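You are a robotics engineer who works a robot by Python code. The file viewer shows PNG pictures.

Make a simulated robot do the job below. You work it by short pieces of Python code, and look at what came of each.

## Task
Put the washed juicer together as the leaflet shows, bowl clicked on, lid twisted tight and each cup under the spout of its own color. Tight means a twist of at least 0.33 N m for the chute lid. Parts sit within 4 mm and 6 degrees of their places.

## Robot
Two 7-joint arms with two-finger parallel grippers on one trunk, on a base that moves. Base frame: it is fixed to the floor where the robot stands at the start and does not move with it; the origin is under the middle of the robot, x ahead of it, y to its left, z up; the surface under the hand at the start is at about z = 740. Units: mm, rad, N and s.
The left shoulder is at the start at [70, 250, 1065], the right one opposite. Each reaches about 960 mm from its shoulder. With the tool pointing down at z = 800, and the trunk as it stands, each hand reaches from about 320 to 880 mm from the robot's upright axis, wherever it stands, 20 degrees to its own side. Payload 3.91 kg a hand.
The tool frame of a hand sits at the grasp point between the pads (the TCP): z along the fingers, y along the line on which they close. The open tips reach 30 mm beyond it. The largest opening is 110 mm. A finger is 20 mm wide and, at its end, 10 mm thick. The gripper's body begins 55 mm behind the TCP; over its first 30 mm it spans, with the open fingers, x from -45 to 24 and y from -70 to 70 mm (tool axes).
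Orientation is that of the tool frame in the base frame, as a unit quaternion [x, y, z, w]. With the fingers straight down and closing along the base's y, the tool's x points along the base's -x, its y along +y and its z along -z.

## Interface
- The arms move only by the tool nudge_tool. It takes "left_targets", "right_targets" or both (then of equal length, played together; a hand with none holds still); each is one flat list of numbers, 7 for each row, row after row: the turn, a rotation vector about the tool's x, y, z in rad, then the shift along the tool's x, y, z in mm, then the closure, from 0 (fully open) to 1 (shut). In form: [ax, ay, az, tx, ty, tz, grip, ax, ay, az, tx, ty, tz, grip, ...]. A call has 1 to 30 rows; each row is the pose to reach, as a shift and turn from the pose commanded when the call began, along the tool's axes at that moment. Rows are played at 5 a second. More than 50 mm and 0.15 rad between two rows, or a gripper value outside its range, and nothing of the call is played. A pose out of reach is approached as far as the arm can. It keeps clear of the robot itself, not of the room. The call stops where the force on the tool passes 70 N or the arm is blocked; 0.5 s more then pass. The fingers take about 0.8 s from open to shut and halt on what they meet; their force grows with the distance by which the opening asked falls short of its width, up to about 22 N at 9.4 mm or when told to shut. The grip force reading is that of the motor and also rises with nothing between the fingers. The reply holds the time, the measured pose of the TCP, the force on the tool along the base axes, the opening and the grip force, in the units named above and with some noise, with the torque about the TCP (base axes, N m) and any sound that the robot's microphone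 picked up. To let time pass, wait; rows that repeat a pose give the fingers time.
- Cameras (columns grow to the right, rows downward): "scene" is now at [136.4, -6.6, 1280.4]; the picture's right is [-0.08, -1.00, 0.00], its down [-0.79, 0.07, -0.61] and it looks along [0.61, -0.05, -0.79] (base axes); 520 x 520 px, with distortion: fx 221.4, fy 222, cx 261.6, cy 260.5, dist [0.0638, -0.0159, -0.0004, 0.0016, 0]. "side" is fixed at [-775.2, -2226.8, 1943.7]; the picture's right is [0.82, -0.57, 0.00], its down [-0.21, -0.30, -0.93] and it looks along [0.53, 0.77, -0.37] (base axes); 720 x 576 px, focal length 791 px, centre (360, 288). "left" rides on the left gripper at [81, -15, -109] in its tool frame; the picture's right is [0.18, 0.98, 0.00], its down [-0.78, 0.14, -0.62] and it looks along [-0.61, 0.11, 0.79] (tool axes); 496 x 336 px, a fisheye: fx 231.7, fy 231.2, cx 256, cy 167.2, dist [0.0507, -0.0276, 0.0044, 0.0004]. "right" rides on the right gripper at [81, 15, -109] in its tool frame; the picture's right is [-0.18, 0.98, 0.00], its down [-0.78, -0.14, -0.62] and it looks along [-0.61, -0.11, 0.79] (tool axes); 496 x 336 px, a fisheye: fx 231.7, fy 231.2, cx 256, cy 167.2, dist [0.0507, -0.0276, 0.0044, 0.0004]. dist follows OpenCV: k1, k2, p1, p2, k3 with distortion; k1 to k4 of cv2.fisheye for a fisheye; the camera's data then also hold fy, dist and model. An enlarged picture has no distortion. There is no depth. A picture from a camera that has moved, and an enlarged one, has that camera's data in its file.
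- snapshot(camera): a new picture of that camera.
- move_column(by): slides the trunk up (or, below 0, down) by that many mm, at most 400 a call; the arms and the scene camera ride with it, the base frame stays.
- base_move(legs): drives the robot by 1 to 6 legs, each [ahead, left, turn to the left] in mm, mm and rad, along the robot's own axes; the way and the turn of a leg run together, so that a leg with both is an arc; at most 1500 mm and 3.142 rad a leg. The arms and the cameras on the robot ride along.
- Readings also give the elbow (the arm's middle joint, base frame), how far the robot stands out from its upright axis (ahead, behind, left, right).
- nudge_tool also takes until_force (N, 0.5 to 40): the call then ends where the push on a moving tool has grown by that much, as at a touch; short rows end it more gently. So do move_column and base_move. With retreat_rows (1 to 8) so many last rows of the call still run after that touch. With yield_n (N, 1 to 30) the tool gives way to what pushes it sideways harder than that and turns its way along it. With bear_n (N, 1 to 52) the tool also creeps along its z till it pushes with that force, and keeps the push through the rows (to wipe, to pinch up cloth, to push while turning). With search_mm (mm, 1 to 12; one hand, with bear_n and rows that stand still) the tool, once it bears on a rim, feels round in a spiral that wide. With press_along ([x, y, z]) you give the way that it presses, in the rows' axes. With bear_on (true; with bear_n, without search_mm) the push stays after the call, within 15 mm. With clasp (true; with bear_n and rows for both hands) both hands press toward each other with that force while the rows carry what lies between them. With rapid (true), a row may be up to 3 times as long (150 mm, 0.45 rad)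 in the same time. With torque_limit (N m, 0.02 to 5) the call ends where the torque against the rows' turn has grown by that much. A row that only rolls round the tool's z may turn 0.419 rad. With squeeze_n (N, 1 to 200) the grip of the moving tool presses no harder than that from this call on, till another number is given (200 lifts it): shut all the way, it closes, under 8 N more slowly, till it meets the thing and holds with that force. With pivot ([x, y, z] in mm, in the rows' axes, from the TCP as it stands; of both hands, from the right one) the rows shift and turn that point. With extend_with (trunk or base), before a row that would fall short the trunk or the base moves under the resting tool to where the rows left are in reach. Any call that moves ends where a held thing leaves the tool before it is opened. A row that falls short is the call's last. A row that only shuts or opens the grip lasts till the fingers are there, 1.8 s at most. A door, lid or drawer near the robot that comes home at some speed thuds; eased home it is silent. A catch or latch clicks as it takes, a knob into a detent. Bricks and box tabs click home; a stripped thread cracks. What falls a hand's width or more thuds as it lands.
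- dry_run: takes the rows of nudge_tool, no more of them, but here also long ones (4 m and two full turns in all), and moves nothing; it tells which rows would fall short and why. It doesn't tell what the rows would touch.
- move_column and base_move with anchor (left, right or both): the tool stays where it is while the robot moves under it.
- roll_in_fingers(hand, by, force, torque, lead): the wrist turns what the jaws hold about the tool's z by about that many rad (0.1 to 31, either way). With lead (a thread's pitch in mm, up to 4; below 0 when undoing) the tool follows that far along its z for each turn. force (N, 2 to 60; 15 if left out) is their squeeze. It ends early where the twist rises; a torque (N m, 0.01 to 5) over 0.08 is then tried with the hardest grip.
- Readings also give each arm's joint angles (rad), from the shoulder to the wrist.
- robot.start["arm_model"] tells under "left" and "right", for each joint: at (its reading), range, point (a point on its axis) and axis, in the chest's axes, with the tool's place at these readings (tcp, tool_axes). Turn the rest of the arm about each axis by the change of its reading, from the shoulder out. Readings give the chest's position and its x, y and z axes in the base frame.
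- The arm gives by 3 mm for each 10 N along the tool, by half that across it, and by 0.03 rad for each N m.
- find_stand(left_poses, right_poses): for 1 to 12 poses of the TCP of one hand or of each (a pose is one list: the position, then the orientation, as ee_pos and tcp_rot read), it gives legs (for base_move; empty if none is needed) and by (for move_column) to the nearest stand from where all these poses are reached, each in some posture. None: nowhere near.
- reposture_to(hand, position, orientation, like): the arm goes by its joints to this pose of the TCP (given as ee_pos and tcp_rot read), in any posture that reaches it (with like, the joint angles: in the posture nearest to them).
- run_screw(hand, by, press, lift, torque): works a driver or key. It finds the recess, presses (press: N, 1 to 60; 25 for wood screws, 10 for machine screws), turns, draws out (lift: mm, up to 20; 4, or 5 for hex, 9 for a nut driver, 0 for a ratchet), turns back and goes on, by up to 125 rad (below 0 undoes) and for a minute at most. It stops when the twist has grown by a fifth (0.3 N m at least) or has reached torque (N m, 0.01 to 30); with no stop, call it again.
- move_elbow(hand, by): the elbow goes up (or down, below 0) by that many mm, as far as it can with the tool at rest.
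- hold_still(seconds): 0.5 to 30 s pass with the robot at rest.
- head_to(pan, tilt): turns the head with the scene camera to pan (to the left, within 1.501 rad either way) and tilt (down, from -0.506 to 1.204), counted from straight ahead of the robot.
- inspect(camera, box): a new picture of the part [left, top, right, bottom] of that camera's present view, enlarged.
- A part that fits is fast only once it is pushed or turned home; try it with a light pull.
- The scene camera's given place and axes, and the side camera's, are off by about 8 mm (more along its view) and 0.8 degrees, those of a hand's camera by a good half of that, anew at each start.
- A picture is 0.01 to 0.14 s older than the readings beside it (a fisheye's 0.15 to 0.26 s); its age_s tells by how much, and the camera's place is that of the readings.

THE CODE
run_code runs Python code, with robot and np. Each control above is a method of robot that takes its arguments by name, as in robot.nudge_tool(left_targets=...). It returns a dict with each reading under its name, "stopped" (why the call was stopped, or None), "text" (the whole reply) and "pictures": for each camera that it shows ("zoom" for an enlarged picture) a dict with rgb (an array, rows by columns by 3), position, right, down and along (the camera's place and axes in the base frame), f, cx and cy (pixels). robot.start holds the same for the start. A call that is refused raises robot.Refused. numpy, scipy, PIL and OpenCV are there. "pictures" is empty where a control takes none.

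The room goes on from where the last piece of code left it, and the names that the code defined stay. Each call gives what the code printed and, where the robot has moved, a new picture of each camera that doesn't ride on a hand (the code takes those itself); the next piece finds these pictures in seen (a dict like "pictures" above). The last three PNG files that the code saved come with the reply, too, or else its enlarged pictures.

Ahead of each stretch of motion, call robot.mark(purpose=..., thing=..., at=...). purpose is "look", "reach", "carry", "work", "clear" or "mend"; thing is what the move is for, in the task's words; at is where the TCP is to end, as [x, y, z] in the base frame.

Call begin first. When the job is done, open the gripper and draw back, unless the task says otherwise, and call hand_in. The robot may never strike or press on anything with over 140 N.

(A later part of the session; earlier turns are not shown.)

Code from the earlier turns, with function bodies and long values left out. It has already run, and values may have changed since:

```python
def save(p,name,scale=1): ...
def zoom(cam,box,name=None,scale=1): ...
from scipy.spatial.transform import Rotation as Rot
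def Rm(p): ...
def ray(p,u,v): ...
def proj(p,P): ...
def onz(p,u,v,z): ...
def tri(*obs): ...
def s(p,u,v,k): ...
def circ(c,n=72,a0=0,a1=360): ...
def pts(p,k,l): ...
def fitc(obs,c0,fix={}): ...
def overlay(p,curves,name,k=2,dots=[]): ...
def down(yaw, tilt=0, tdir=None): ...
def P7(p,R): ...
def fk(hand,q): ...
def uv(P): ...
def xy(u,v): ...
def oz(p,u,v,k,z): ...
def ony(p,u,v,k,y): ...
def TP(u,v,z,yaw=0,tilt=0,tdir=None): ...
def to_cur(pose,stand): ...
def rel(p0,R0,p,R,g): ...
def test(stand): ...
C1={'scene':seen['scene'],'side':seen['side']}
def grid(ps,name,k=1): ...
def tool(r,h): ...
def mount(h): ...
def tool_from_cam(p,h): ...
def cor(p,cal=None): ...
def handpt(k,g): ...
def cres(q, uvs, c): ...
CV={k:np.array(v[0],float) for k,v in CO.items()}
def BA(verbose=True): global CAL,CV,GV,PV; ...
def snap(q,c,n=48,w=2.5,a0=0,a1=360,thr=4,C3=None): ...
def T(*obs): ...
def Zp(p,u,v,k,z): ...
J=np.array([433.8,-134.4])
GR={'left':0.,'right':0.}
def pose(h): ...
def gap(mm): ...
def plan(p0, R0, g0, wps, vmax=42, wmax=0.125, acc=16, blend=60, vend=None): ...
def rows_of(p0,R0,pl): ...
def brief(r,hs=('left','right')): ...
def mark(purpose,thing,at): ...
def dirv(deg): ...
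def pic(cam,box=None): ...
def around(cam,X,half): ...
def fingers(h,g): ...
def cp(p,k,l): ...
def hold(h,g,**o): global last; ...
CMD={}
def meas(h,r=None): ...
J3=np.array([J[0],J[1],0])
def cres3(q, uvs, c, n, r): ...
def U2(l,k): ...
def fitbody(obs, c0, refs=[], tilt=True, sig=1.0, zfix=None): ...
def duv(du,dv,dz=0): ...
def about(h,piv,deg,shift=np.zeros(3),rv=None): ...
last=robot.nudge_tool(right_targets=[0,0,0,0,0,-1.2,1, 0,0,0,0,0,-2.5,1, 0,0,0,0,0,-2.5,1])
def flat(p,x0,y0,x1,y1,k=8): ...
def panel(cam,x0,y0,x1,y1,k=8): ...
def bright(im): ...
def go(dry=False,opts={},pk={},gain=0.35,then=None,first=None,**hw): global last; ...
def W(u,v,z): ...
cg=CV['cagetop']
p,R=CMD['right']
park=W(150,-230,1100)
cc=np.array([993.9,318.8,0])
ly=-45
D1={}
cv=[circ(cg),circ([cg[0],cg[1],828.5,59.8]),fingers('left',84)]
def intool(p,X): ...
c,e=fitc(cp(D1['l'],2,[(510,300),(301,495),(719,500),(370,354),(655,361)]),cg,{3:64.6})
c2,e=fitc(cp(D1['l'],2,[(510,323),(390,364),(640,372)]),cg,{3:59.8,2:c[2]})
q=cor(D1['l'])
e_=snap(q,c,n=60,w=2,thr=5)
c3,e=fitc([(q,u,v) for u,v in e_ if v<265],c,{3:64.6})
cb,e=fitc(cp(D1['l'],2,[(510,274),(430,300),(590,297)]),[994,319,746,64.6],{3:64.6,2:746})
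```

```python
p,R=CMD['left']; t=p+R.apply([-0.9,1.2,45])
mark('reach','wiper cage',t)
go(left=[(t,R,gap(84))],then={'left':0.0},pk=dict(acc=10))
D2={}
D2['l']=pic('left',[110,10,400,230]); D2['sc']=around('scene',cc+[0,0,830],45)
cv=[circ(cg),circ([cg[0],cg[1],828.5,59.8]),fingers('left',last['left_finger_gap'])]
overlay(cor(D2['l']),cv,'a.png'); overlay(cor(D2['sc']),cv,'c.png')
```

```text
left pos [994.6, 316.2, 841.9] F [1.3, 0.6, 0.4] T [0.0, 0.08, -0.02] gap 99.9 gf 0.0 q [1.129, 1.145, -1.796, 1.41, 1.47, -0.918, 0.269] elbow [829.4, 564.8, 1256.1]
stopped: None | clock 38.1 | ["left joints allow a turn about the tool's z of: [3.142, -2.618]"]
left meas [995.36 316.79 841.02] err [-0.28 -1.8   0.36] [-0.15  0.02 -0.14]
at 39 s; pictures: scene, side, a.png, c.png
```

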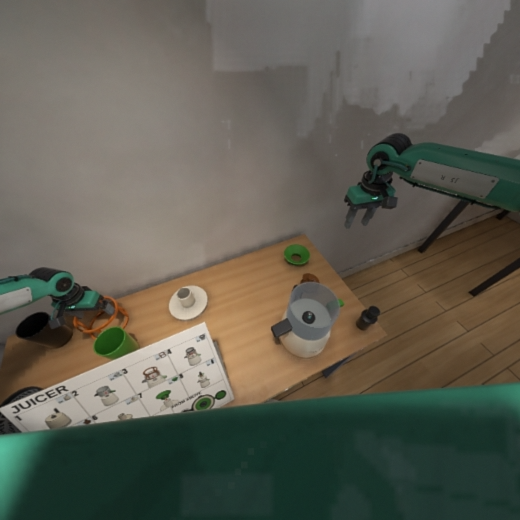

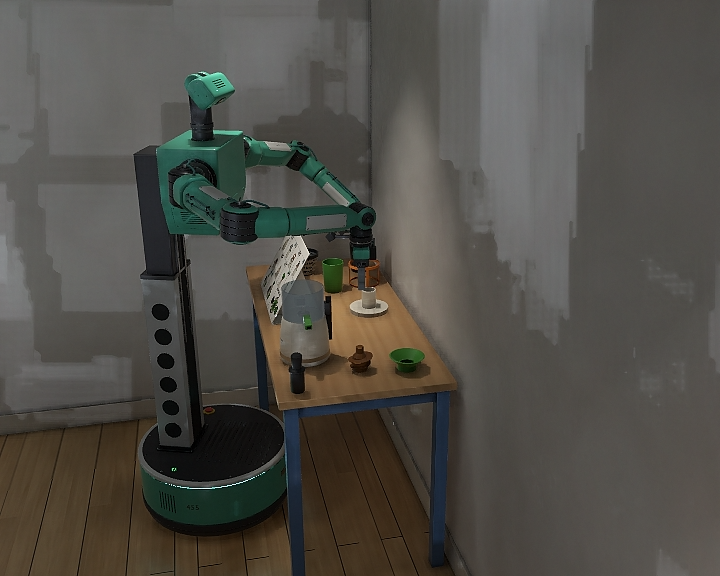

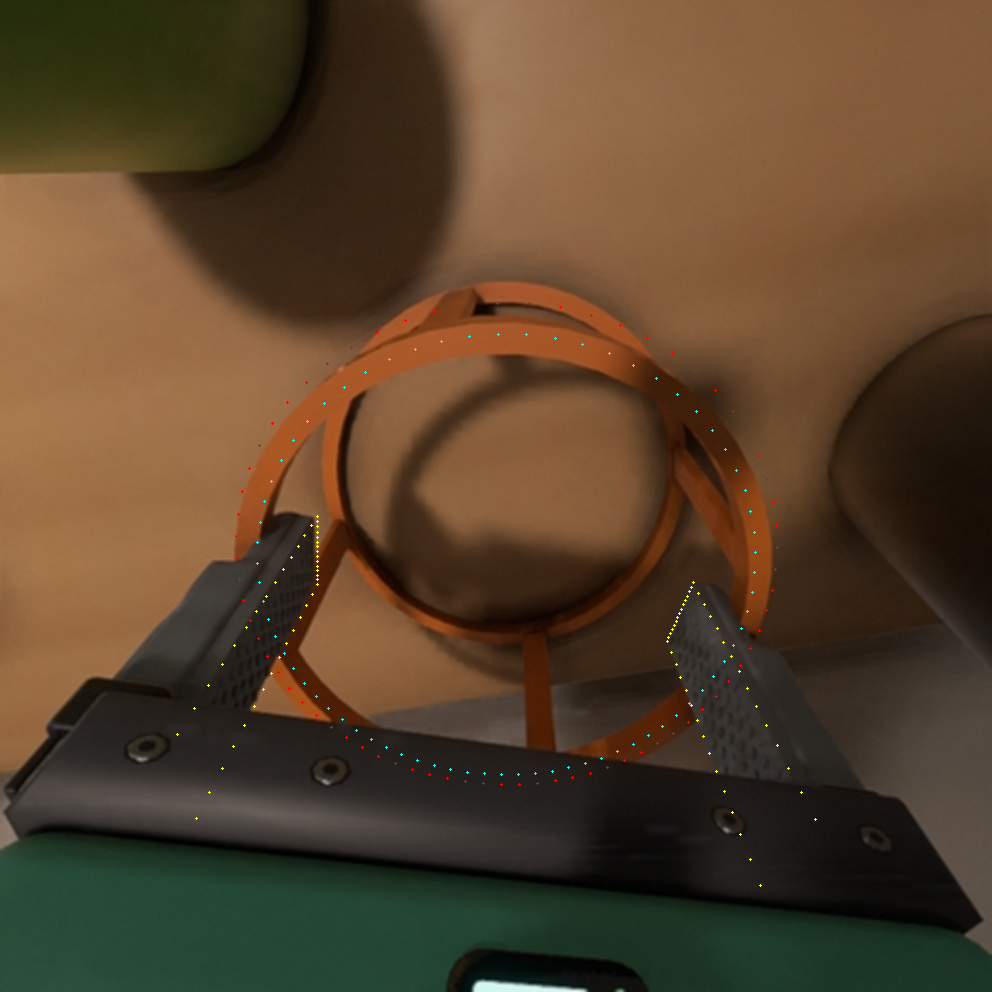

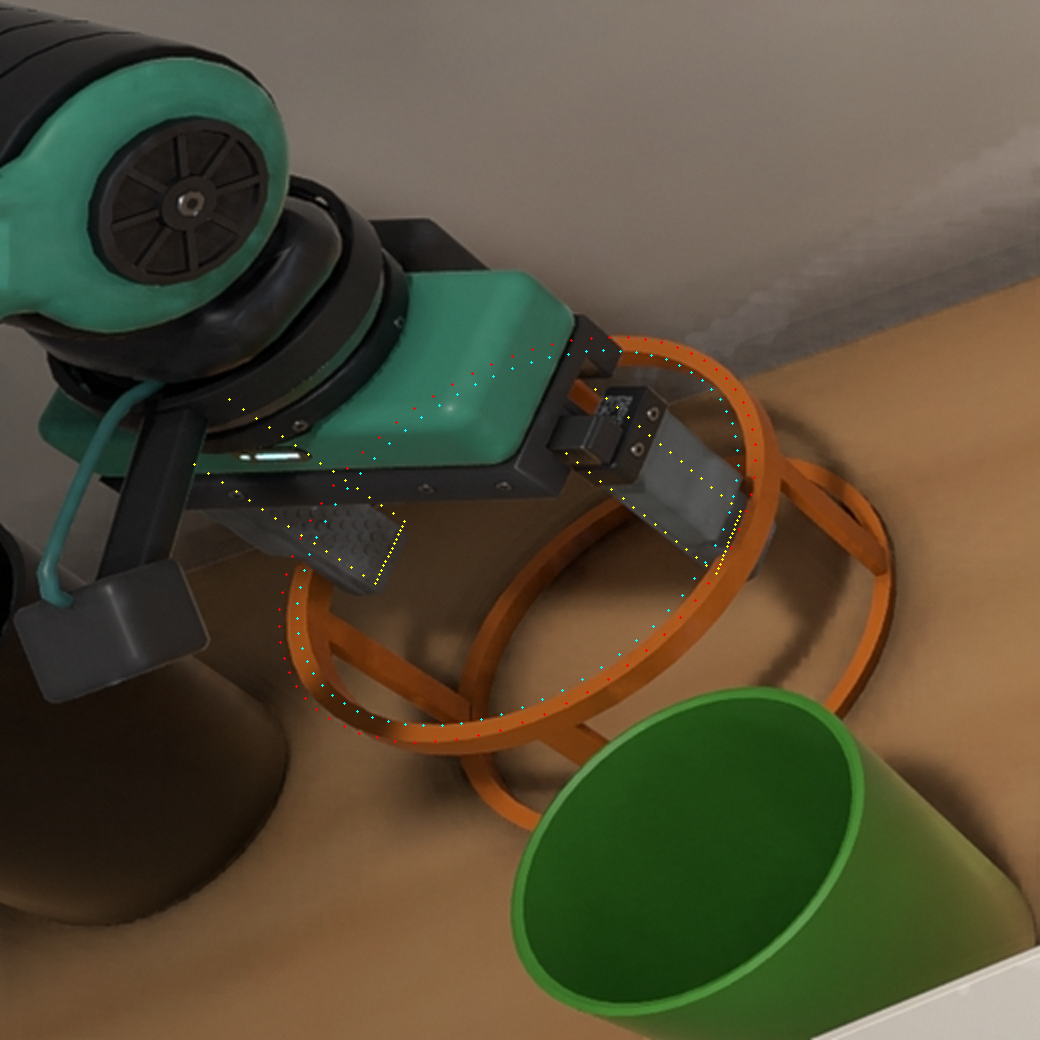

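```python
p,R=CMD['left']
mark('carry','wiper cage',J3+[0,0,1105])
go(left=[(p+[0,0,70],R,0.0)],pk=dict(acc=14))
D3={}
D3['l']=pic('left',[110,10,400,230]); t=CMD['left'][0]
cv=[circ([t[0],t[1],t[2]-12.5,64.6]),circ([t[0],t[1],t[2]-101,64.6])]
overlay(cor(D3['l']),cv,'a.png')
```

```text
left pos [995.6, 319.7, 911.6] F [-0.3, 0.4, -0.7] T [-0.01, -0.02, 0.07] gap 99.9 gf 0.1 q [1.232, 1.239, -1.765, 1.541, 1.463, -1.049, 0.288] elbow [819.9, 593.5, 1289.1]
stopped: None | clock 41.1 | ["left joints allow a turn about the tool's z of: [3.316, -2.618]"]
left meas [995.07 318.9  911.49] err [-0.48  0.93  0.71] [-0.14 -0.09 -0.14]
at 42 s; pictures: scene, side, a.png
```

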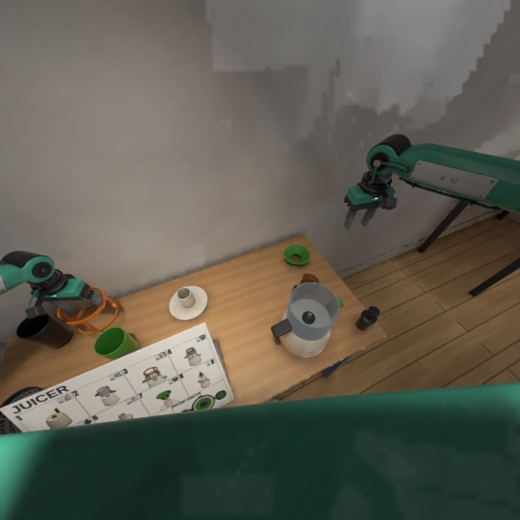

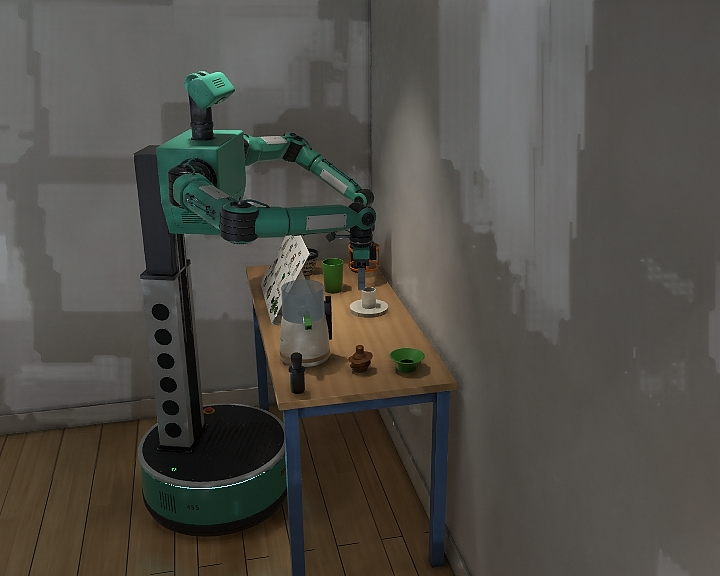

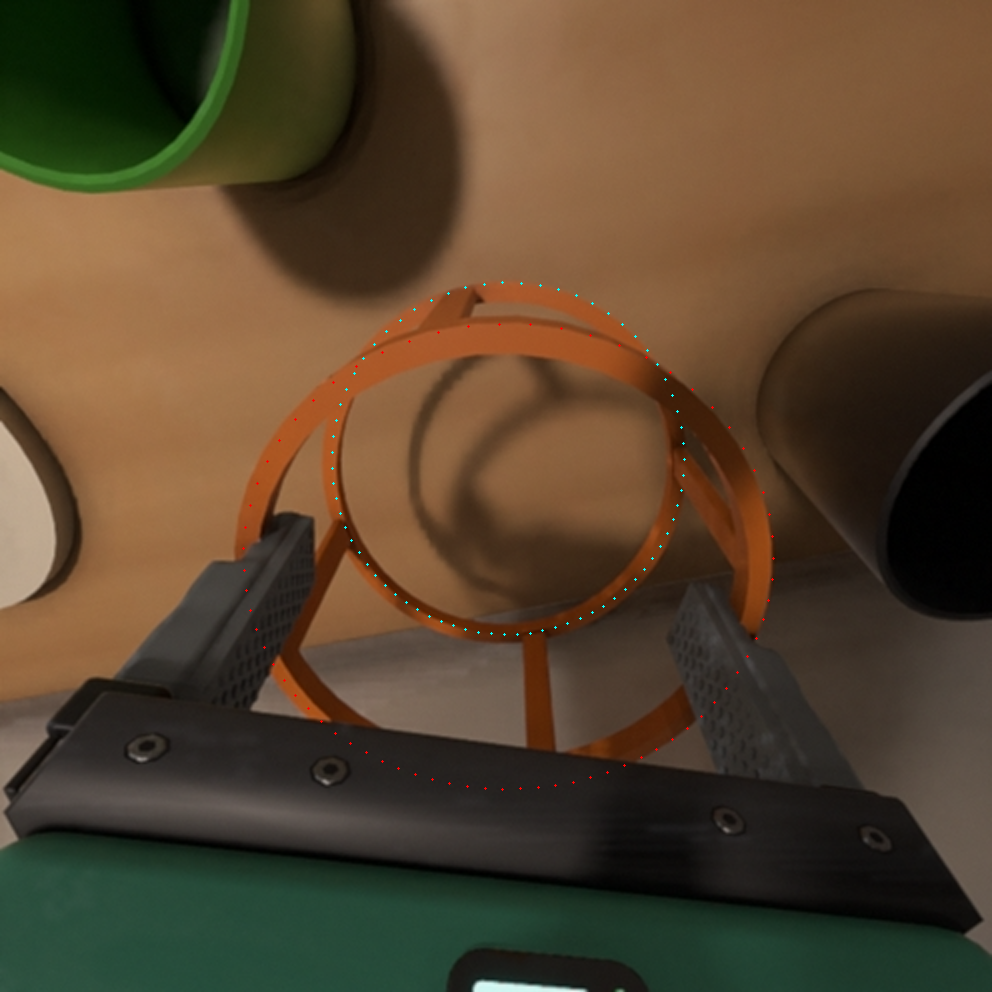

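```python
mark('carry','wiper cage',J3+[0,0,1103])
go(left=[(W(325,590,1040),down(ly),0.0,80),(W(230,380,1140),down(ly),0.0,90),(J3+[0,0,1135],down(ly),0.0,25),(J3+[0,0,1103],down(ly),0.0)],pk=dict(vend=10))
D4={}
D4['l']=pic('left',[150,40,370,200]); D4['sd']=around('side',J3+[0,0,1030],40); D4['sc']=around('scene',J3+[0,0,1020],50)
t=CMD['left'][0]; RIM=[J[0],J[1],995.5,68.9]
cv=[circ([J[0],J[1],t[2]-12.5,64.6]),circ([J[0],J[1],t[2]-101,64.6]),circ(RIM)]
overlay(cor(D4['l']),cv,'a.png'); overlay(cor(D4['sd']),cv,'b.png',1.5); overlay(cor(D4['sc']),cv,'c.png')
```

```text
left pos [433.5, -135.0, 1102.2] F [0.3, 0.5, -1.1] T [0.02, 0.03, -0.01] gap 99.9 gf 0.0 q [1.504, -0.108, -1.642, 1.676, 1.492, -1.515, 1.737] elbow [720.3, 100.2, 1317.8]
stopped: None | clock 47.8 | ["left joints allow a turn about the tool's z of: [4.712, -1.222]"]
left meas [ 434.18 -134.84 1101.68] err [ 0.38 -0.44 -1.32] [ 0.14 -0.16 -0.17]
at 49 s; pictures: scene, side, a.png, b.png, c.png
```

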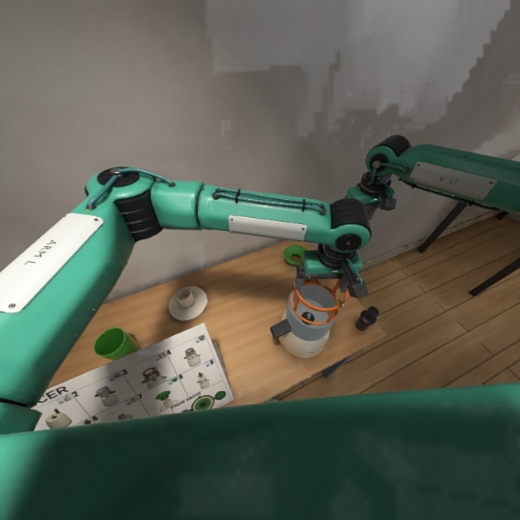

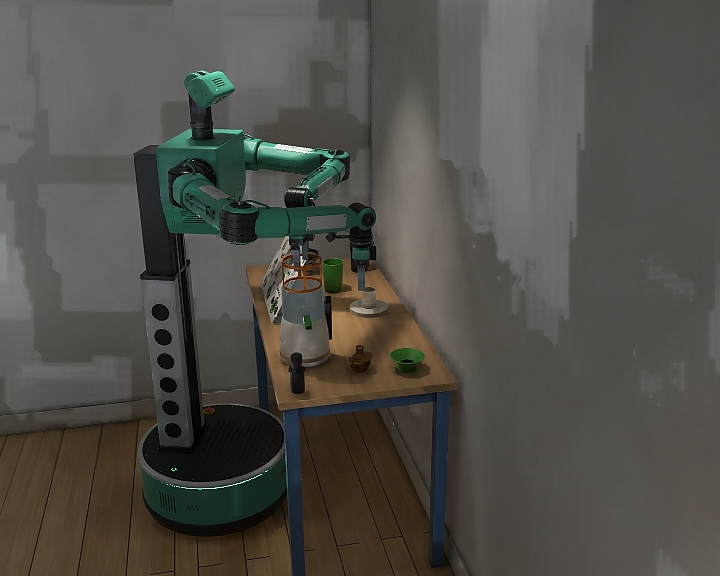

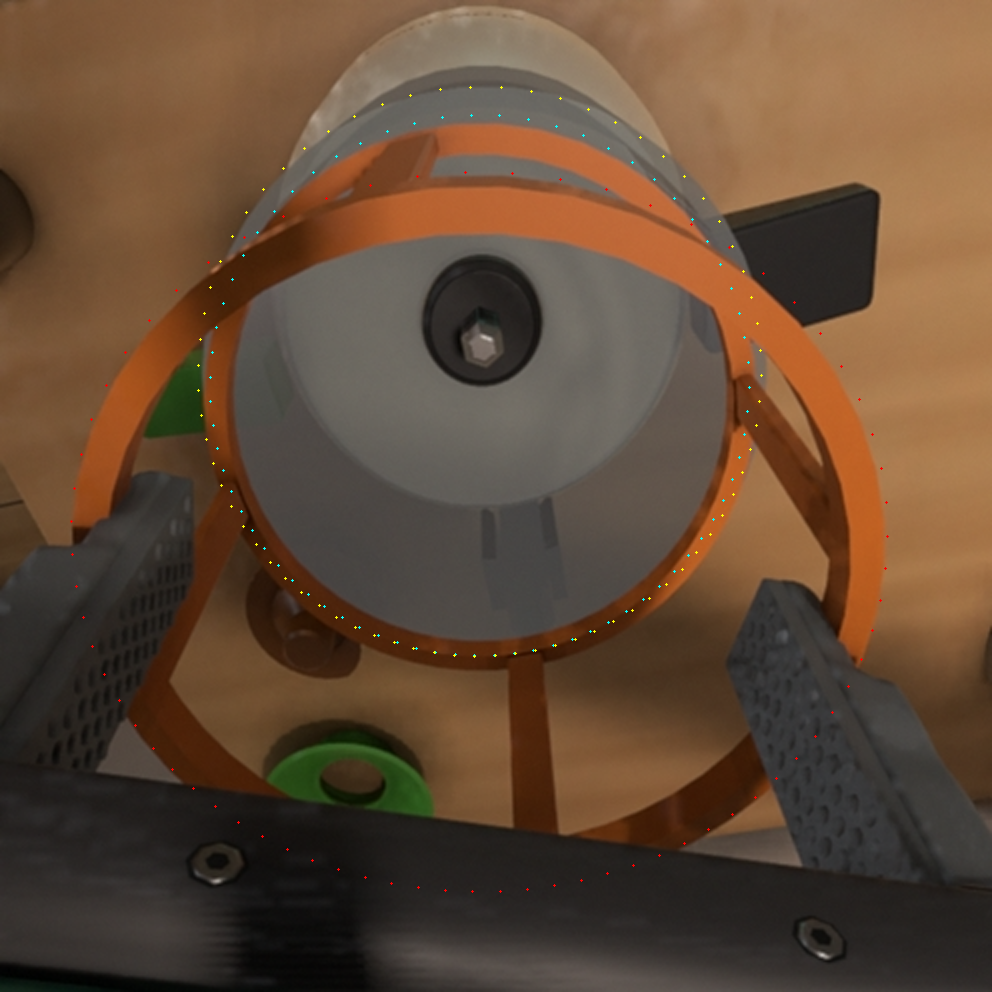

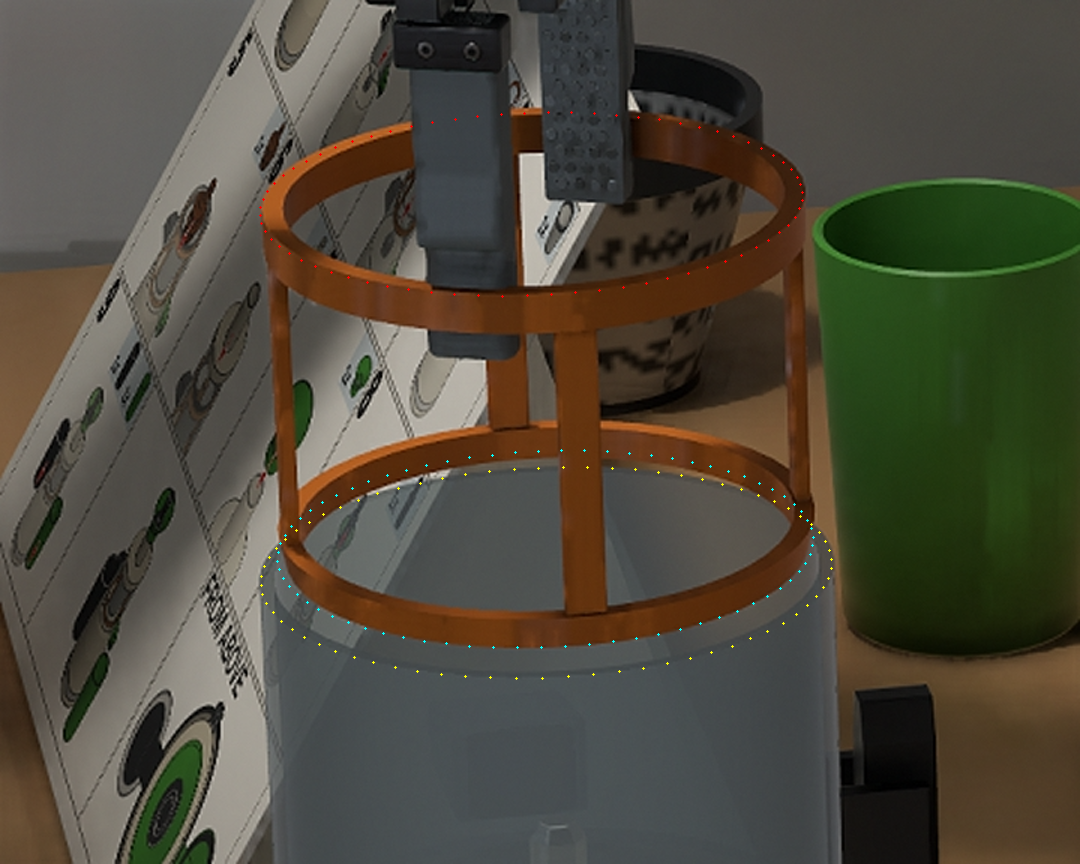

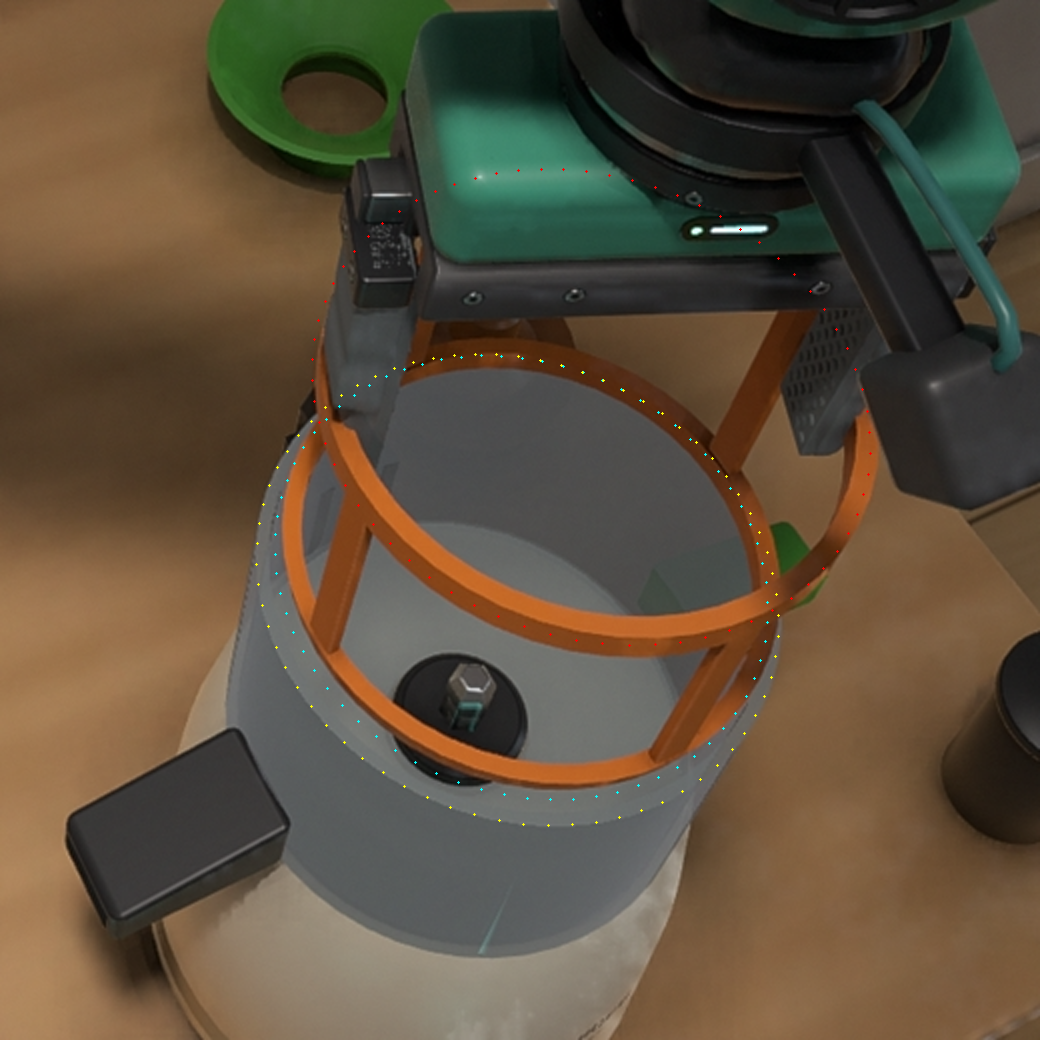

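```python
obs=[(D4['sc'],U2([(281,515),(777,570)],2),3.5,64.6),(D4['sc'],U2([(560,788),(420,748)],2),0,64.6),(D4['sc'],U2([(500,338),(690,406)],2),7,64.6),(D4['sc'],U2([(640,657),(450,592)],2),78,64.6),(D4['sc'],U2([(879,440),(315,385)],2),86,64.6),
 (D4['sd'],U2([(262,210),(805,195),(520,295)],1.5),88,64.6),(D4['sd'],U2([(280,545),(815,520),(570,421)],1.5),7,64.6),(D4['sd'],U2([(545,647)],1.5),0,64.6),
 (D4['l'],U2([(480,123),(600,150)],2),1,64.6),(D4['l'],U2([(480,670),(207,400),(320,618),(640,620)],2),7,64.6),(D4['l'],U2([(480,640)],2),0,59.8),(D4['l'],U2([(74,530),(884,545),(480,176)],2),88,64.6)]
refs=[(D4['sc'],U2([(254,545),(555,826),(400,783),(783,630)],2),RIM),(D4['sd'],U2([(260,585),(833,562),(540,679)],1.5),RIM),(D4['l'],U2([(485,86),(202,380),(766,370)],2),RIM),(D4['l'],U2([(423,320),(542,320),(482,385)],2),[J[0],J[1],904,19.8])]
x=fitbody(obs,[J[0],J[1],1002],refs)
```

```text
centre [ 433.88 -136.03 1002.94] uv [ 0.7  -1.47] lean deg x,y [-0.16 -0.13] cam shifts [ 0.27  0.27 -0.71  0.17  0.16  0.28 -0.61 -1.34  1.85] rms 1.11
at 49 s; pictures: none, as the robot has not moved
```

```python
p,R=CMD['left']; p1=p+duv(-0.6,1.3,-3)
mark('carry','wiper cage',p1+[0,0,-101.5])
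go(left=[(p1,R,0.0,2),(p1+[0,0,-105],R,0.0)],opts=dict(until_force=4),pk=dict(vmax=12,acc=5,vend=2),gain=0)
D5={}
D5['l']=pic('left',[110,10,400,230]); D5['sd']=around('side',J3+[0,0,960],40); D5['sc']=around('scene',J3+[0,0,960],45)
cv=[circ([J[0],J[1],987,64.6]),circ([J[0],J[1],898.7,64.6]),circ(RIM)]
overlay(cor(D5['sd']),cv,'b.png',1.5); overlay(cor(D5['sc']),cv,'c.png')
```

```text
left pos [433.5, -134.6, 1015.8] F [0.6, -0.1, -0.5] T [-0.06, 0.0, 0.03] gap 99.9 gf 0.1 q [1.391, -0.117, -1.759, 1.621, 1.375, -1.415, 1.721] elbow [711.8, 103.3, 1271.0]
stopped: stopped in row 10 (left hand): the force on the tool changed by as much as was asked; the commanded pose now lies on the row's line, as far along as the tool got | clock 54.1 | ["left joints allow a turn about the tool's z of: [4.712, -1.571]", "stopped in row 10 (left hand): the force on the tool changed by as much as was asked; the commanded pose now lies on the row's line, as far along as the tool got"]
left meas [ 433.64 -134.51 1015.78] err [-0.24 -1.39 21.25] [-0.03 -0.04 -0.07]
at 56 s; pictures: scene, side, b.png, c.png
```

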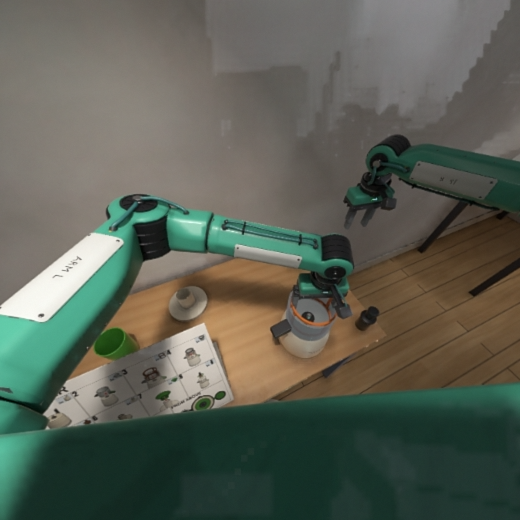

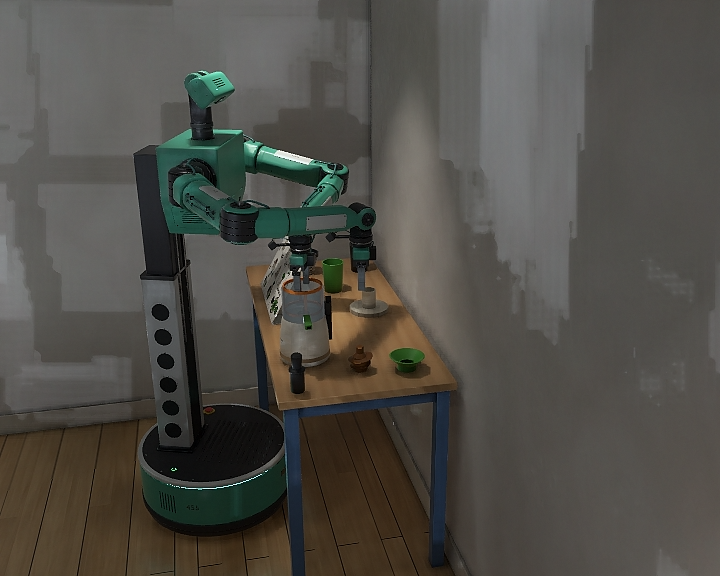

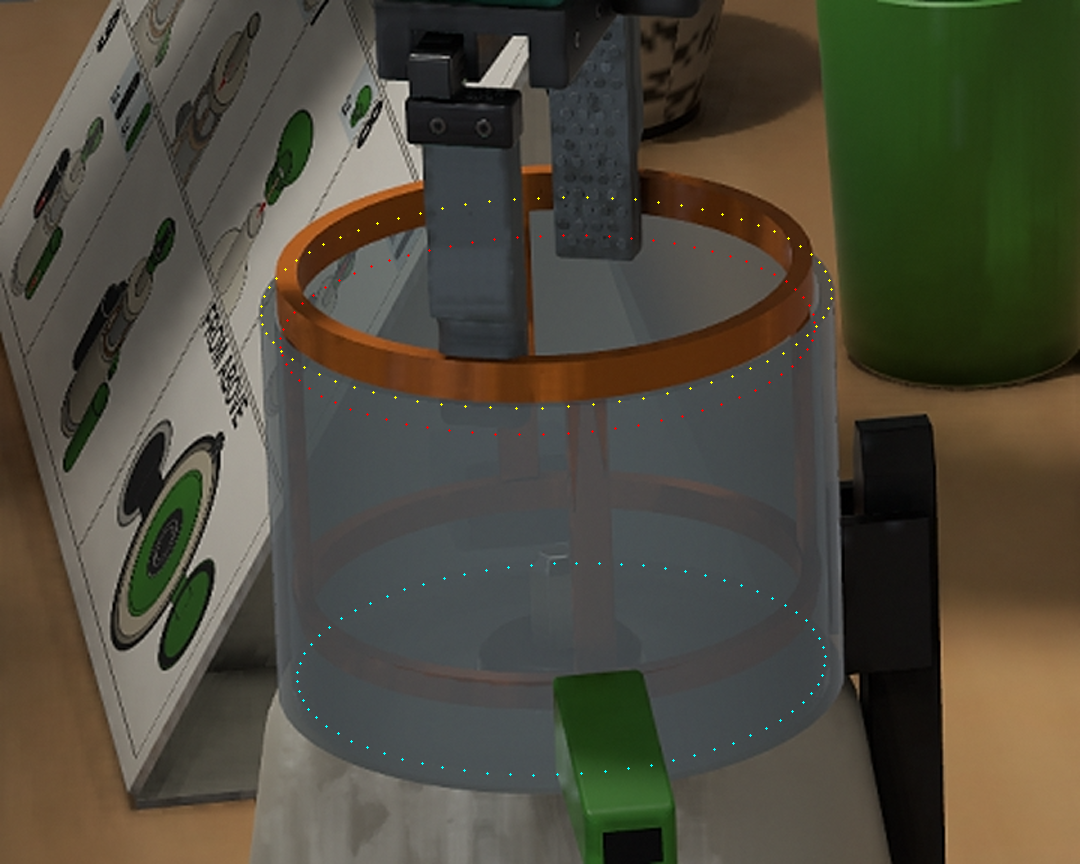

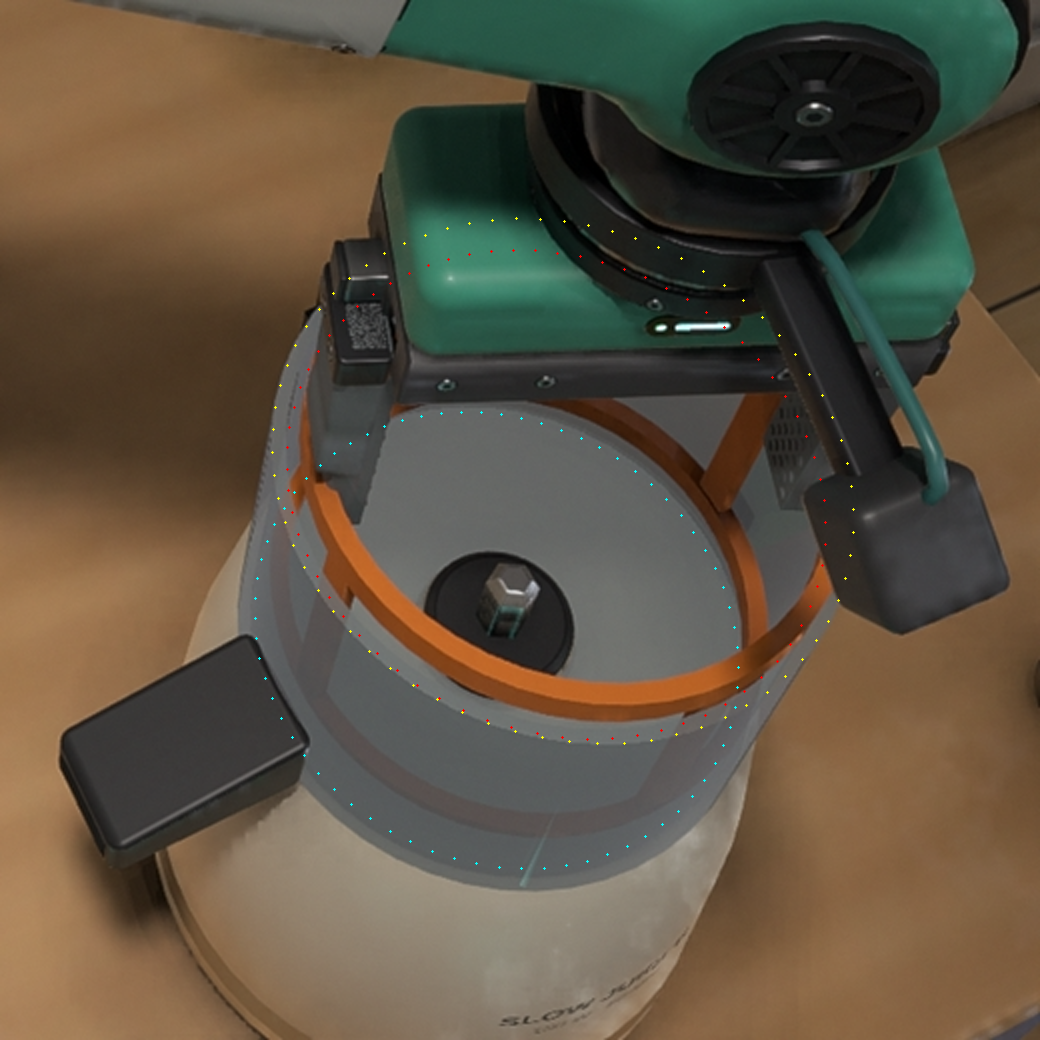

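```python
D5['l2']=pic('left',[130,20,380,190])
cv=[circ([J[0],J[1],1005,64.6]),circ([J[0],J[1],995.5,65.9]),circ(RIM)]
overlay(cor(D5['l2']),cv,'a.png')
obs=[(D5['sc'],U2([(620,721),(450,676),(780,672)],2),78,64.6),(D5['sc'],U2([(620,683)],2),88,59.8),(D5['sc'],U2([(300,430)],2),88,64.6),(D5['sc'],U2([(530,838)],2),0,64.6),(D5['sc'],U2([(746,620),(640,443)],2),0,59.8),
 (D5['sd'],U2([(276,278),(812,258),(540,365),(560,166)],1.5),88,64.6),(D5['sd'],U2([(560,708)],1.5),0,64.6)]
refs=[(D5['sc'],U2([(273,440),(620,744),(450,709),(800,661)],2),RIM),(D5['sd'],U2([(261,314),(833,292),(540,409)],1.5),RIM),(D5['sc'],U2([(425,612),(574,632),(495,551)],2),[J[0],J[1],904,19.8])]
x=fitbody(obs,[J[0],J[1],916],refs)
```

```text
centre [ 432.6  -136.46  918.27] uv [-0.32 -2.36] lean deg x,y [-0.27 -0.16] cam shifts [ 0.23 -0.07 -0.03 -0.08  0.25  0.26] rms 0.91
at 58 s; pictures: a.png
```

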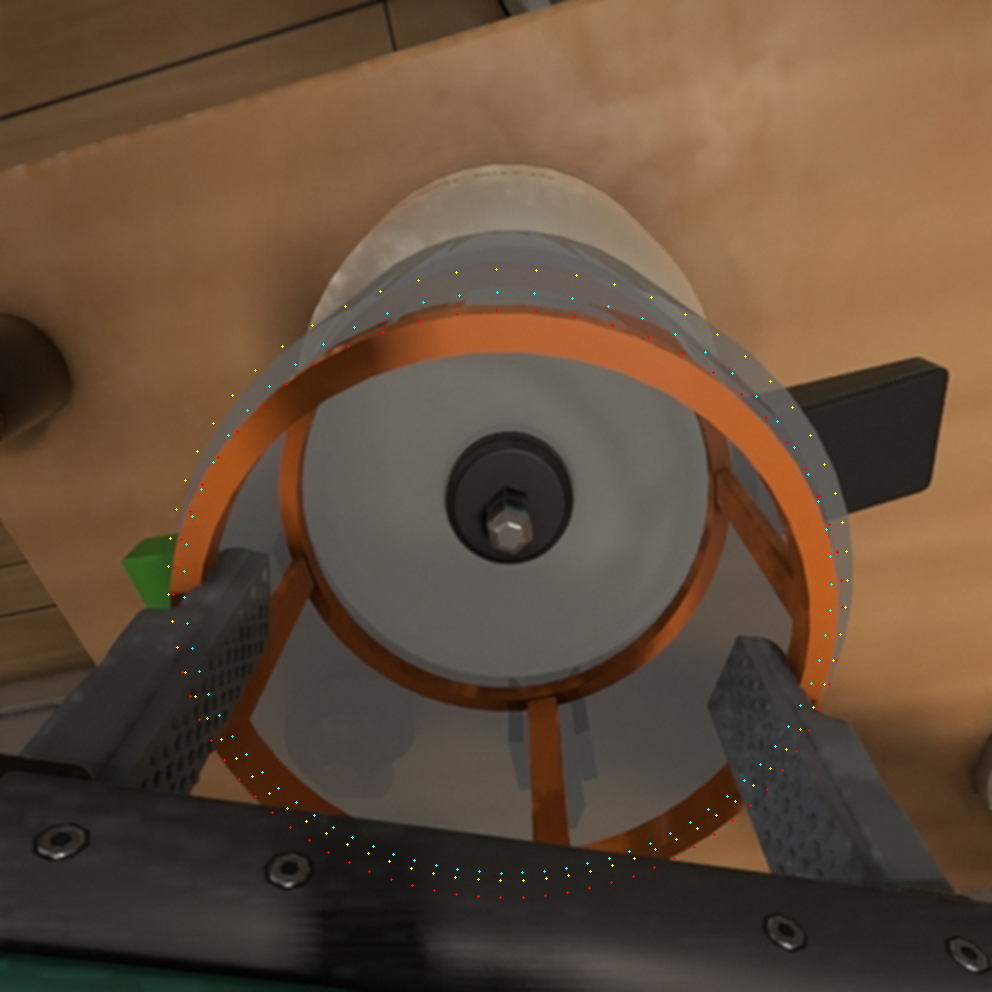

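```python
p,R=CMD['left']; p1=p+duv(0.5,1.7,0.4)
mark('carry','wiper cage',p1+[0,0,-19])
go(left=[(p1,R,0.0,0),(p1+[0,0,-23],R,0.0)],opts=dict(until_force=4),pk=dict(vmax=4,acc=1.5,vend=1.5),gain=0)
D6={}
D6['sd']=around('side',J3+[0,0,960],40); D6['sc']=around('scene',J3+[0,0,960],45)
cv=[circ([J[0],J[1],987,64.6]),circ([J[0],J[1],898.7,64.6]),circ(RIM)]
overlay(cor(D6['sd']),cv,'b.png',1.5); overlay(cor(D6['sc']),cv,'c.png')
```

```text
left pos [434.9, -133.2, 1000.8] F [0.0, 0.6, 0.2] T [-0.05, 0.04, 0.02] gap 99.9 gf 0.0 q [1.367, -0.113, -1.778, 1.616, 1.351, -1.4, 1.717] elbow [714.2, 103.1, 1260.6]
stopped: stopped in row 7 (left hand): the force on the tool changed by as much as was asked; the commanded pose now lies on the row's line, as far along as the tool got | clock 59.9 | ["left joints allow a turn about the tool's z of: [4.712, -1.571]", "stopped in row 7 (left hand): the force on the tool changed by as much as was asked; the commanded pose now lies on the row's line, as far along as the tool got"]
left meas [ 435.12 -132.88 1000.42] err [0.36 0.26 7.23] [ 0.   -0.03  0.03]
at 61 s; pictures: scene, side, b.png, c.png
```

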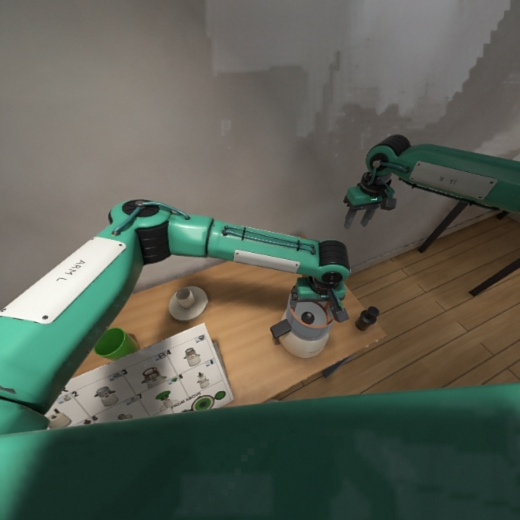

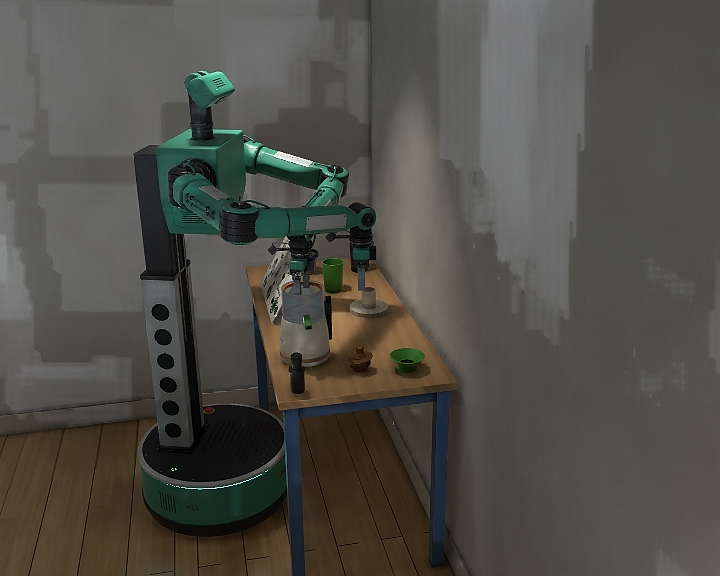

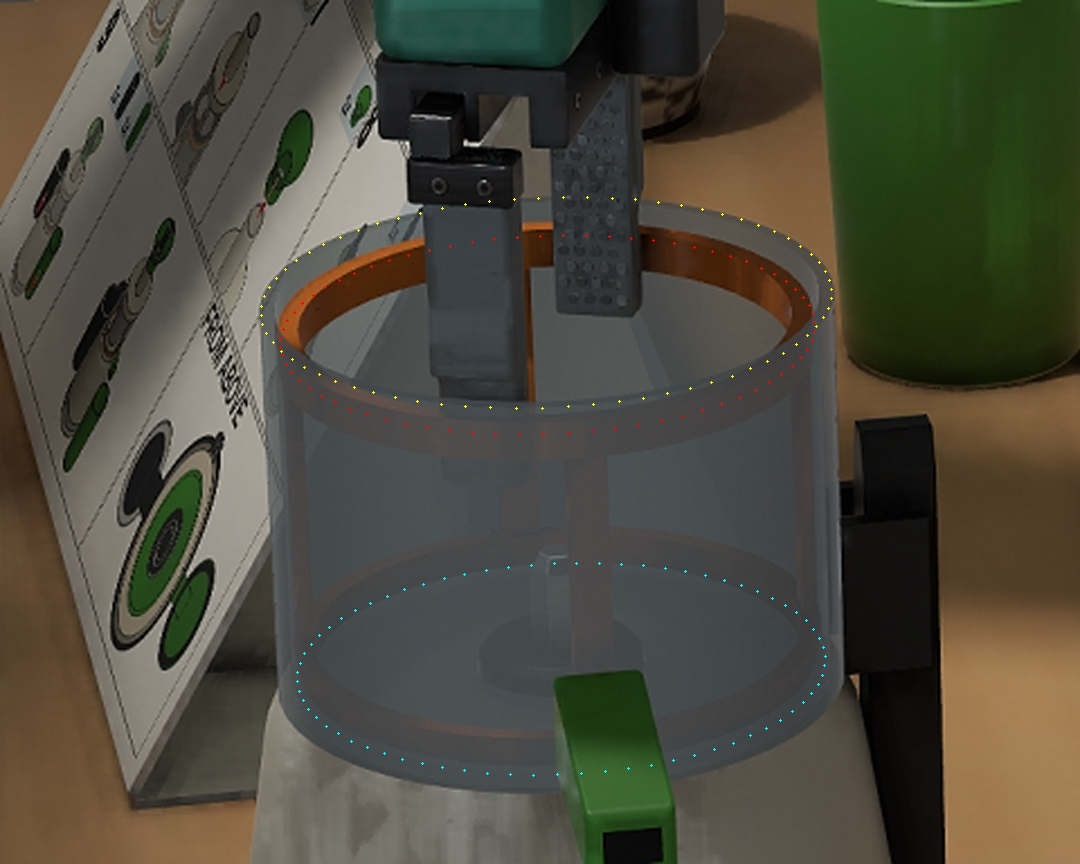

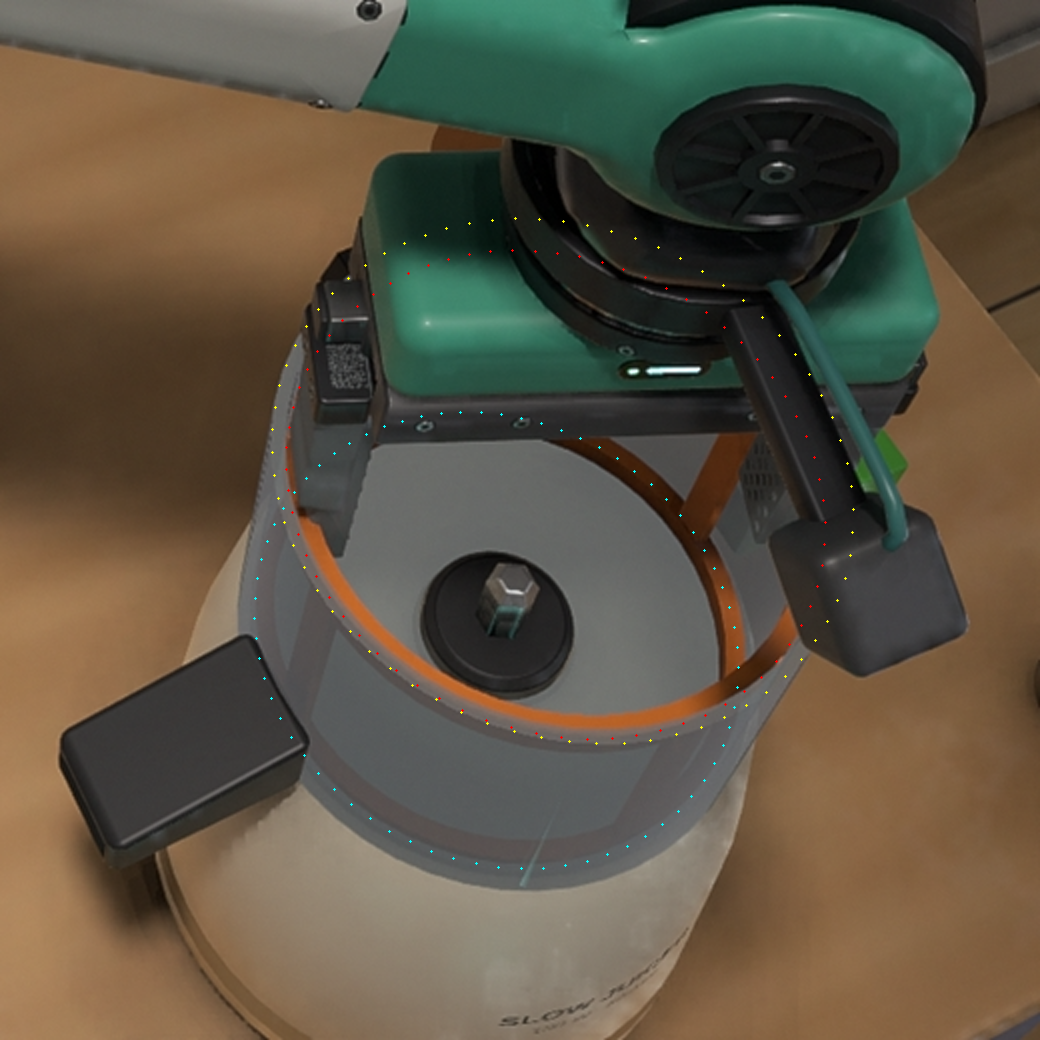

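```python
D6['sd2']=pic('side',[295,235,335,285])
o=cp(C1['sd_back'],1.5,[(302,290),(215,253),(265,264)])+cp(C1['sc_left'],2,[(290,729),(100,818),(200,752),(20,905)])+cp(D4['sd'],1.5,[(762,95),(660,45)])
st_,e=fitc(o,[880,560,830,58]); print(st_,e,uv(st_))
print(fitc(o,[880,560,830,58],{3:58}))
sb,e=fitc(cp(C1['sd_back'],1.5,[(262,478),(210,501),(240,495)])+cp(D4['sd'],1.5,[(700,380),(620,414)])+cp(C1['l_cage'],2,[(578,5),(610,52)]),[880,560,741,36],{2:741}); print(sb,e,uv(sb))
overlay(cor(C1['sd_back']),[circ(st_),circ(sb)],'a.png',1.5); overlay(cor(C1['l_cage']),[circ(st_),circ(sb)],'b.png',2)
```

```text
[855.75 563.31 832.3   57.14] 0.43 [120.72 806.4 ]
(array([854.84, 563.46, 832.24,  58.  ]), 0.43)
[843.04 583.58 741.    59.75] 1.23 [101.19 820.21]
at 63 s; pictures: a.png, b.png
```

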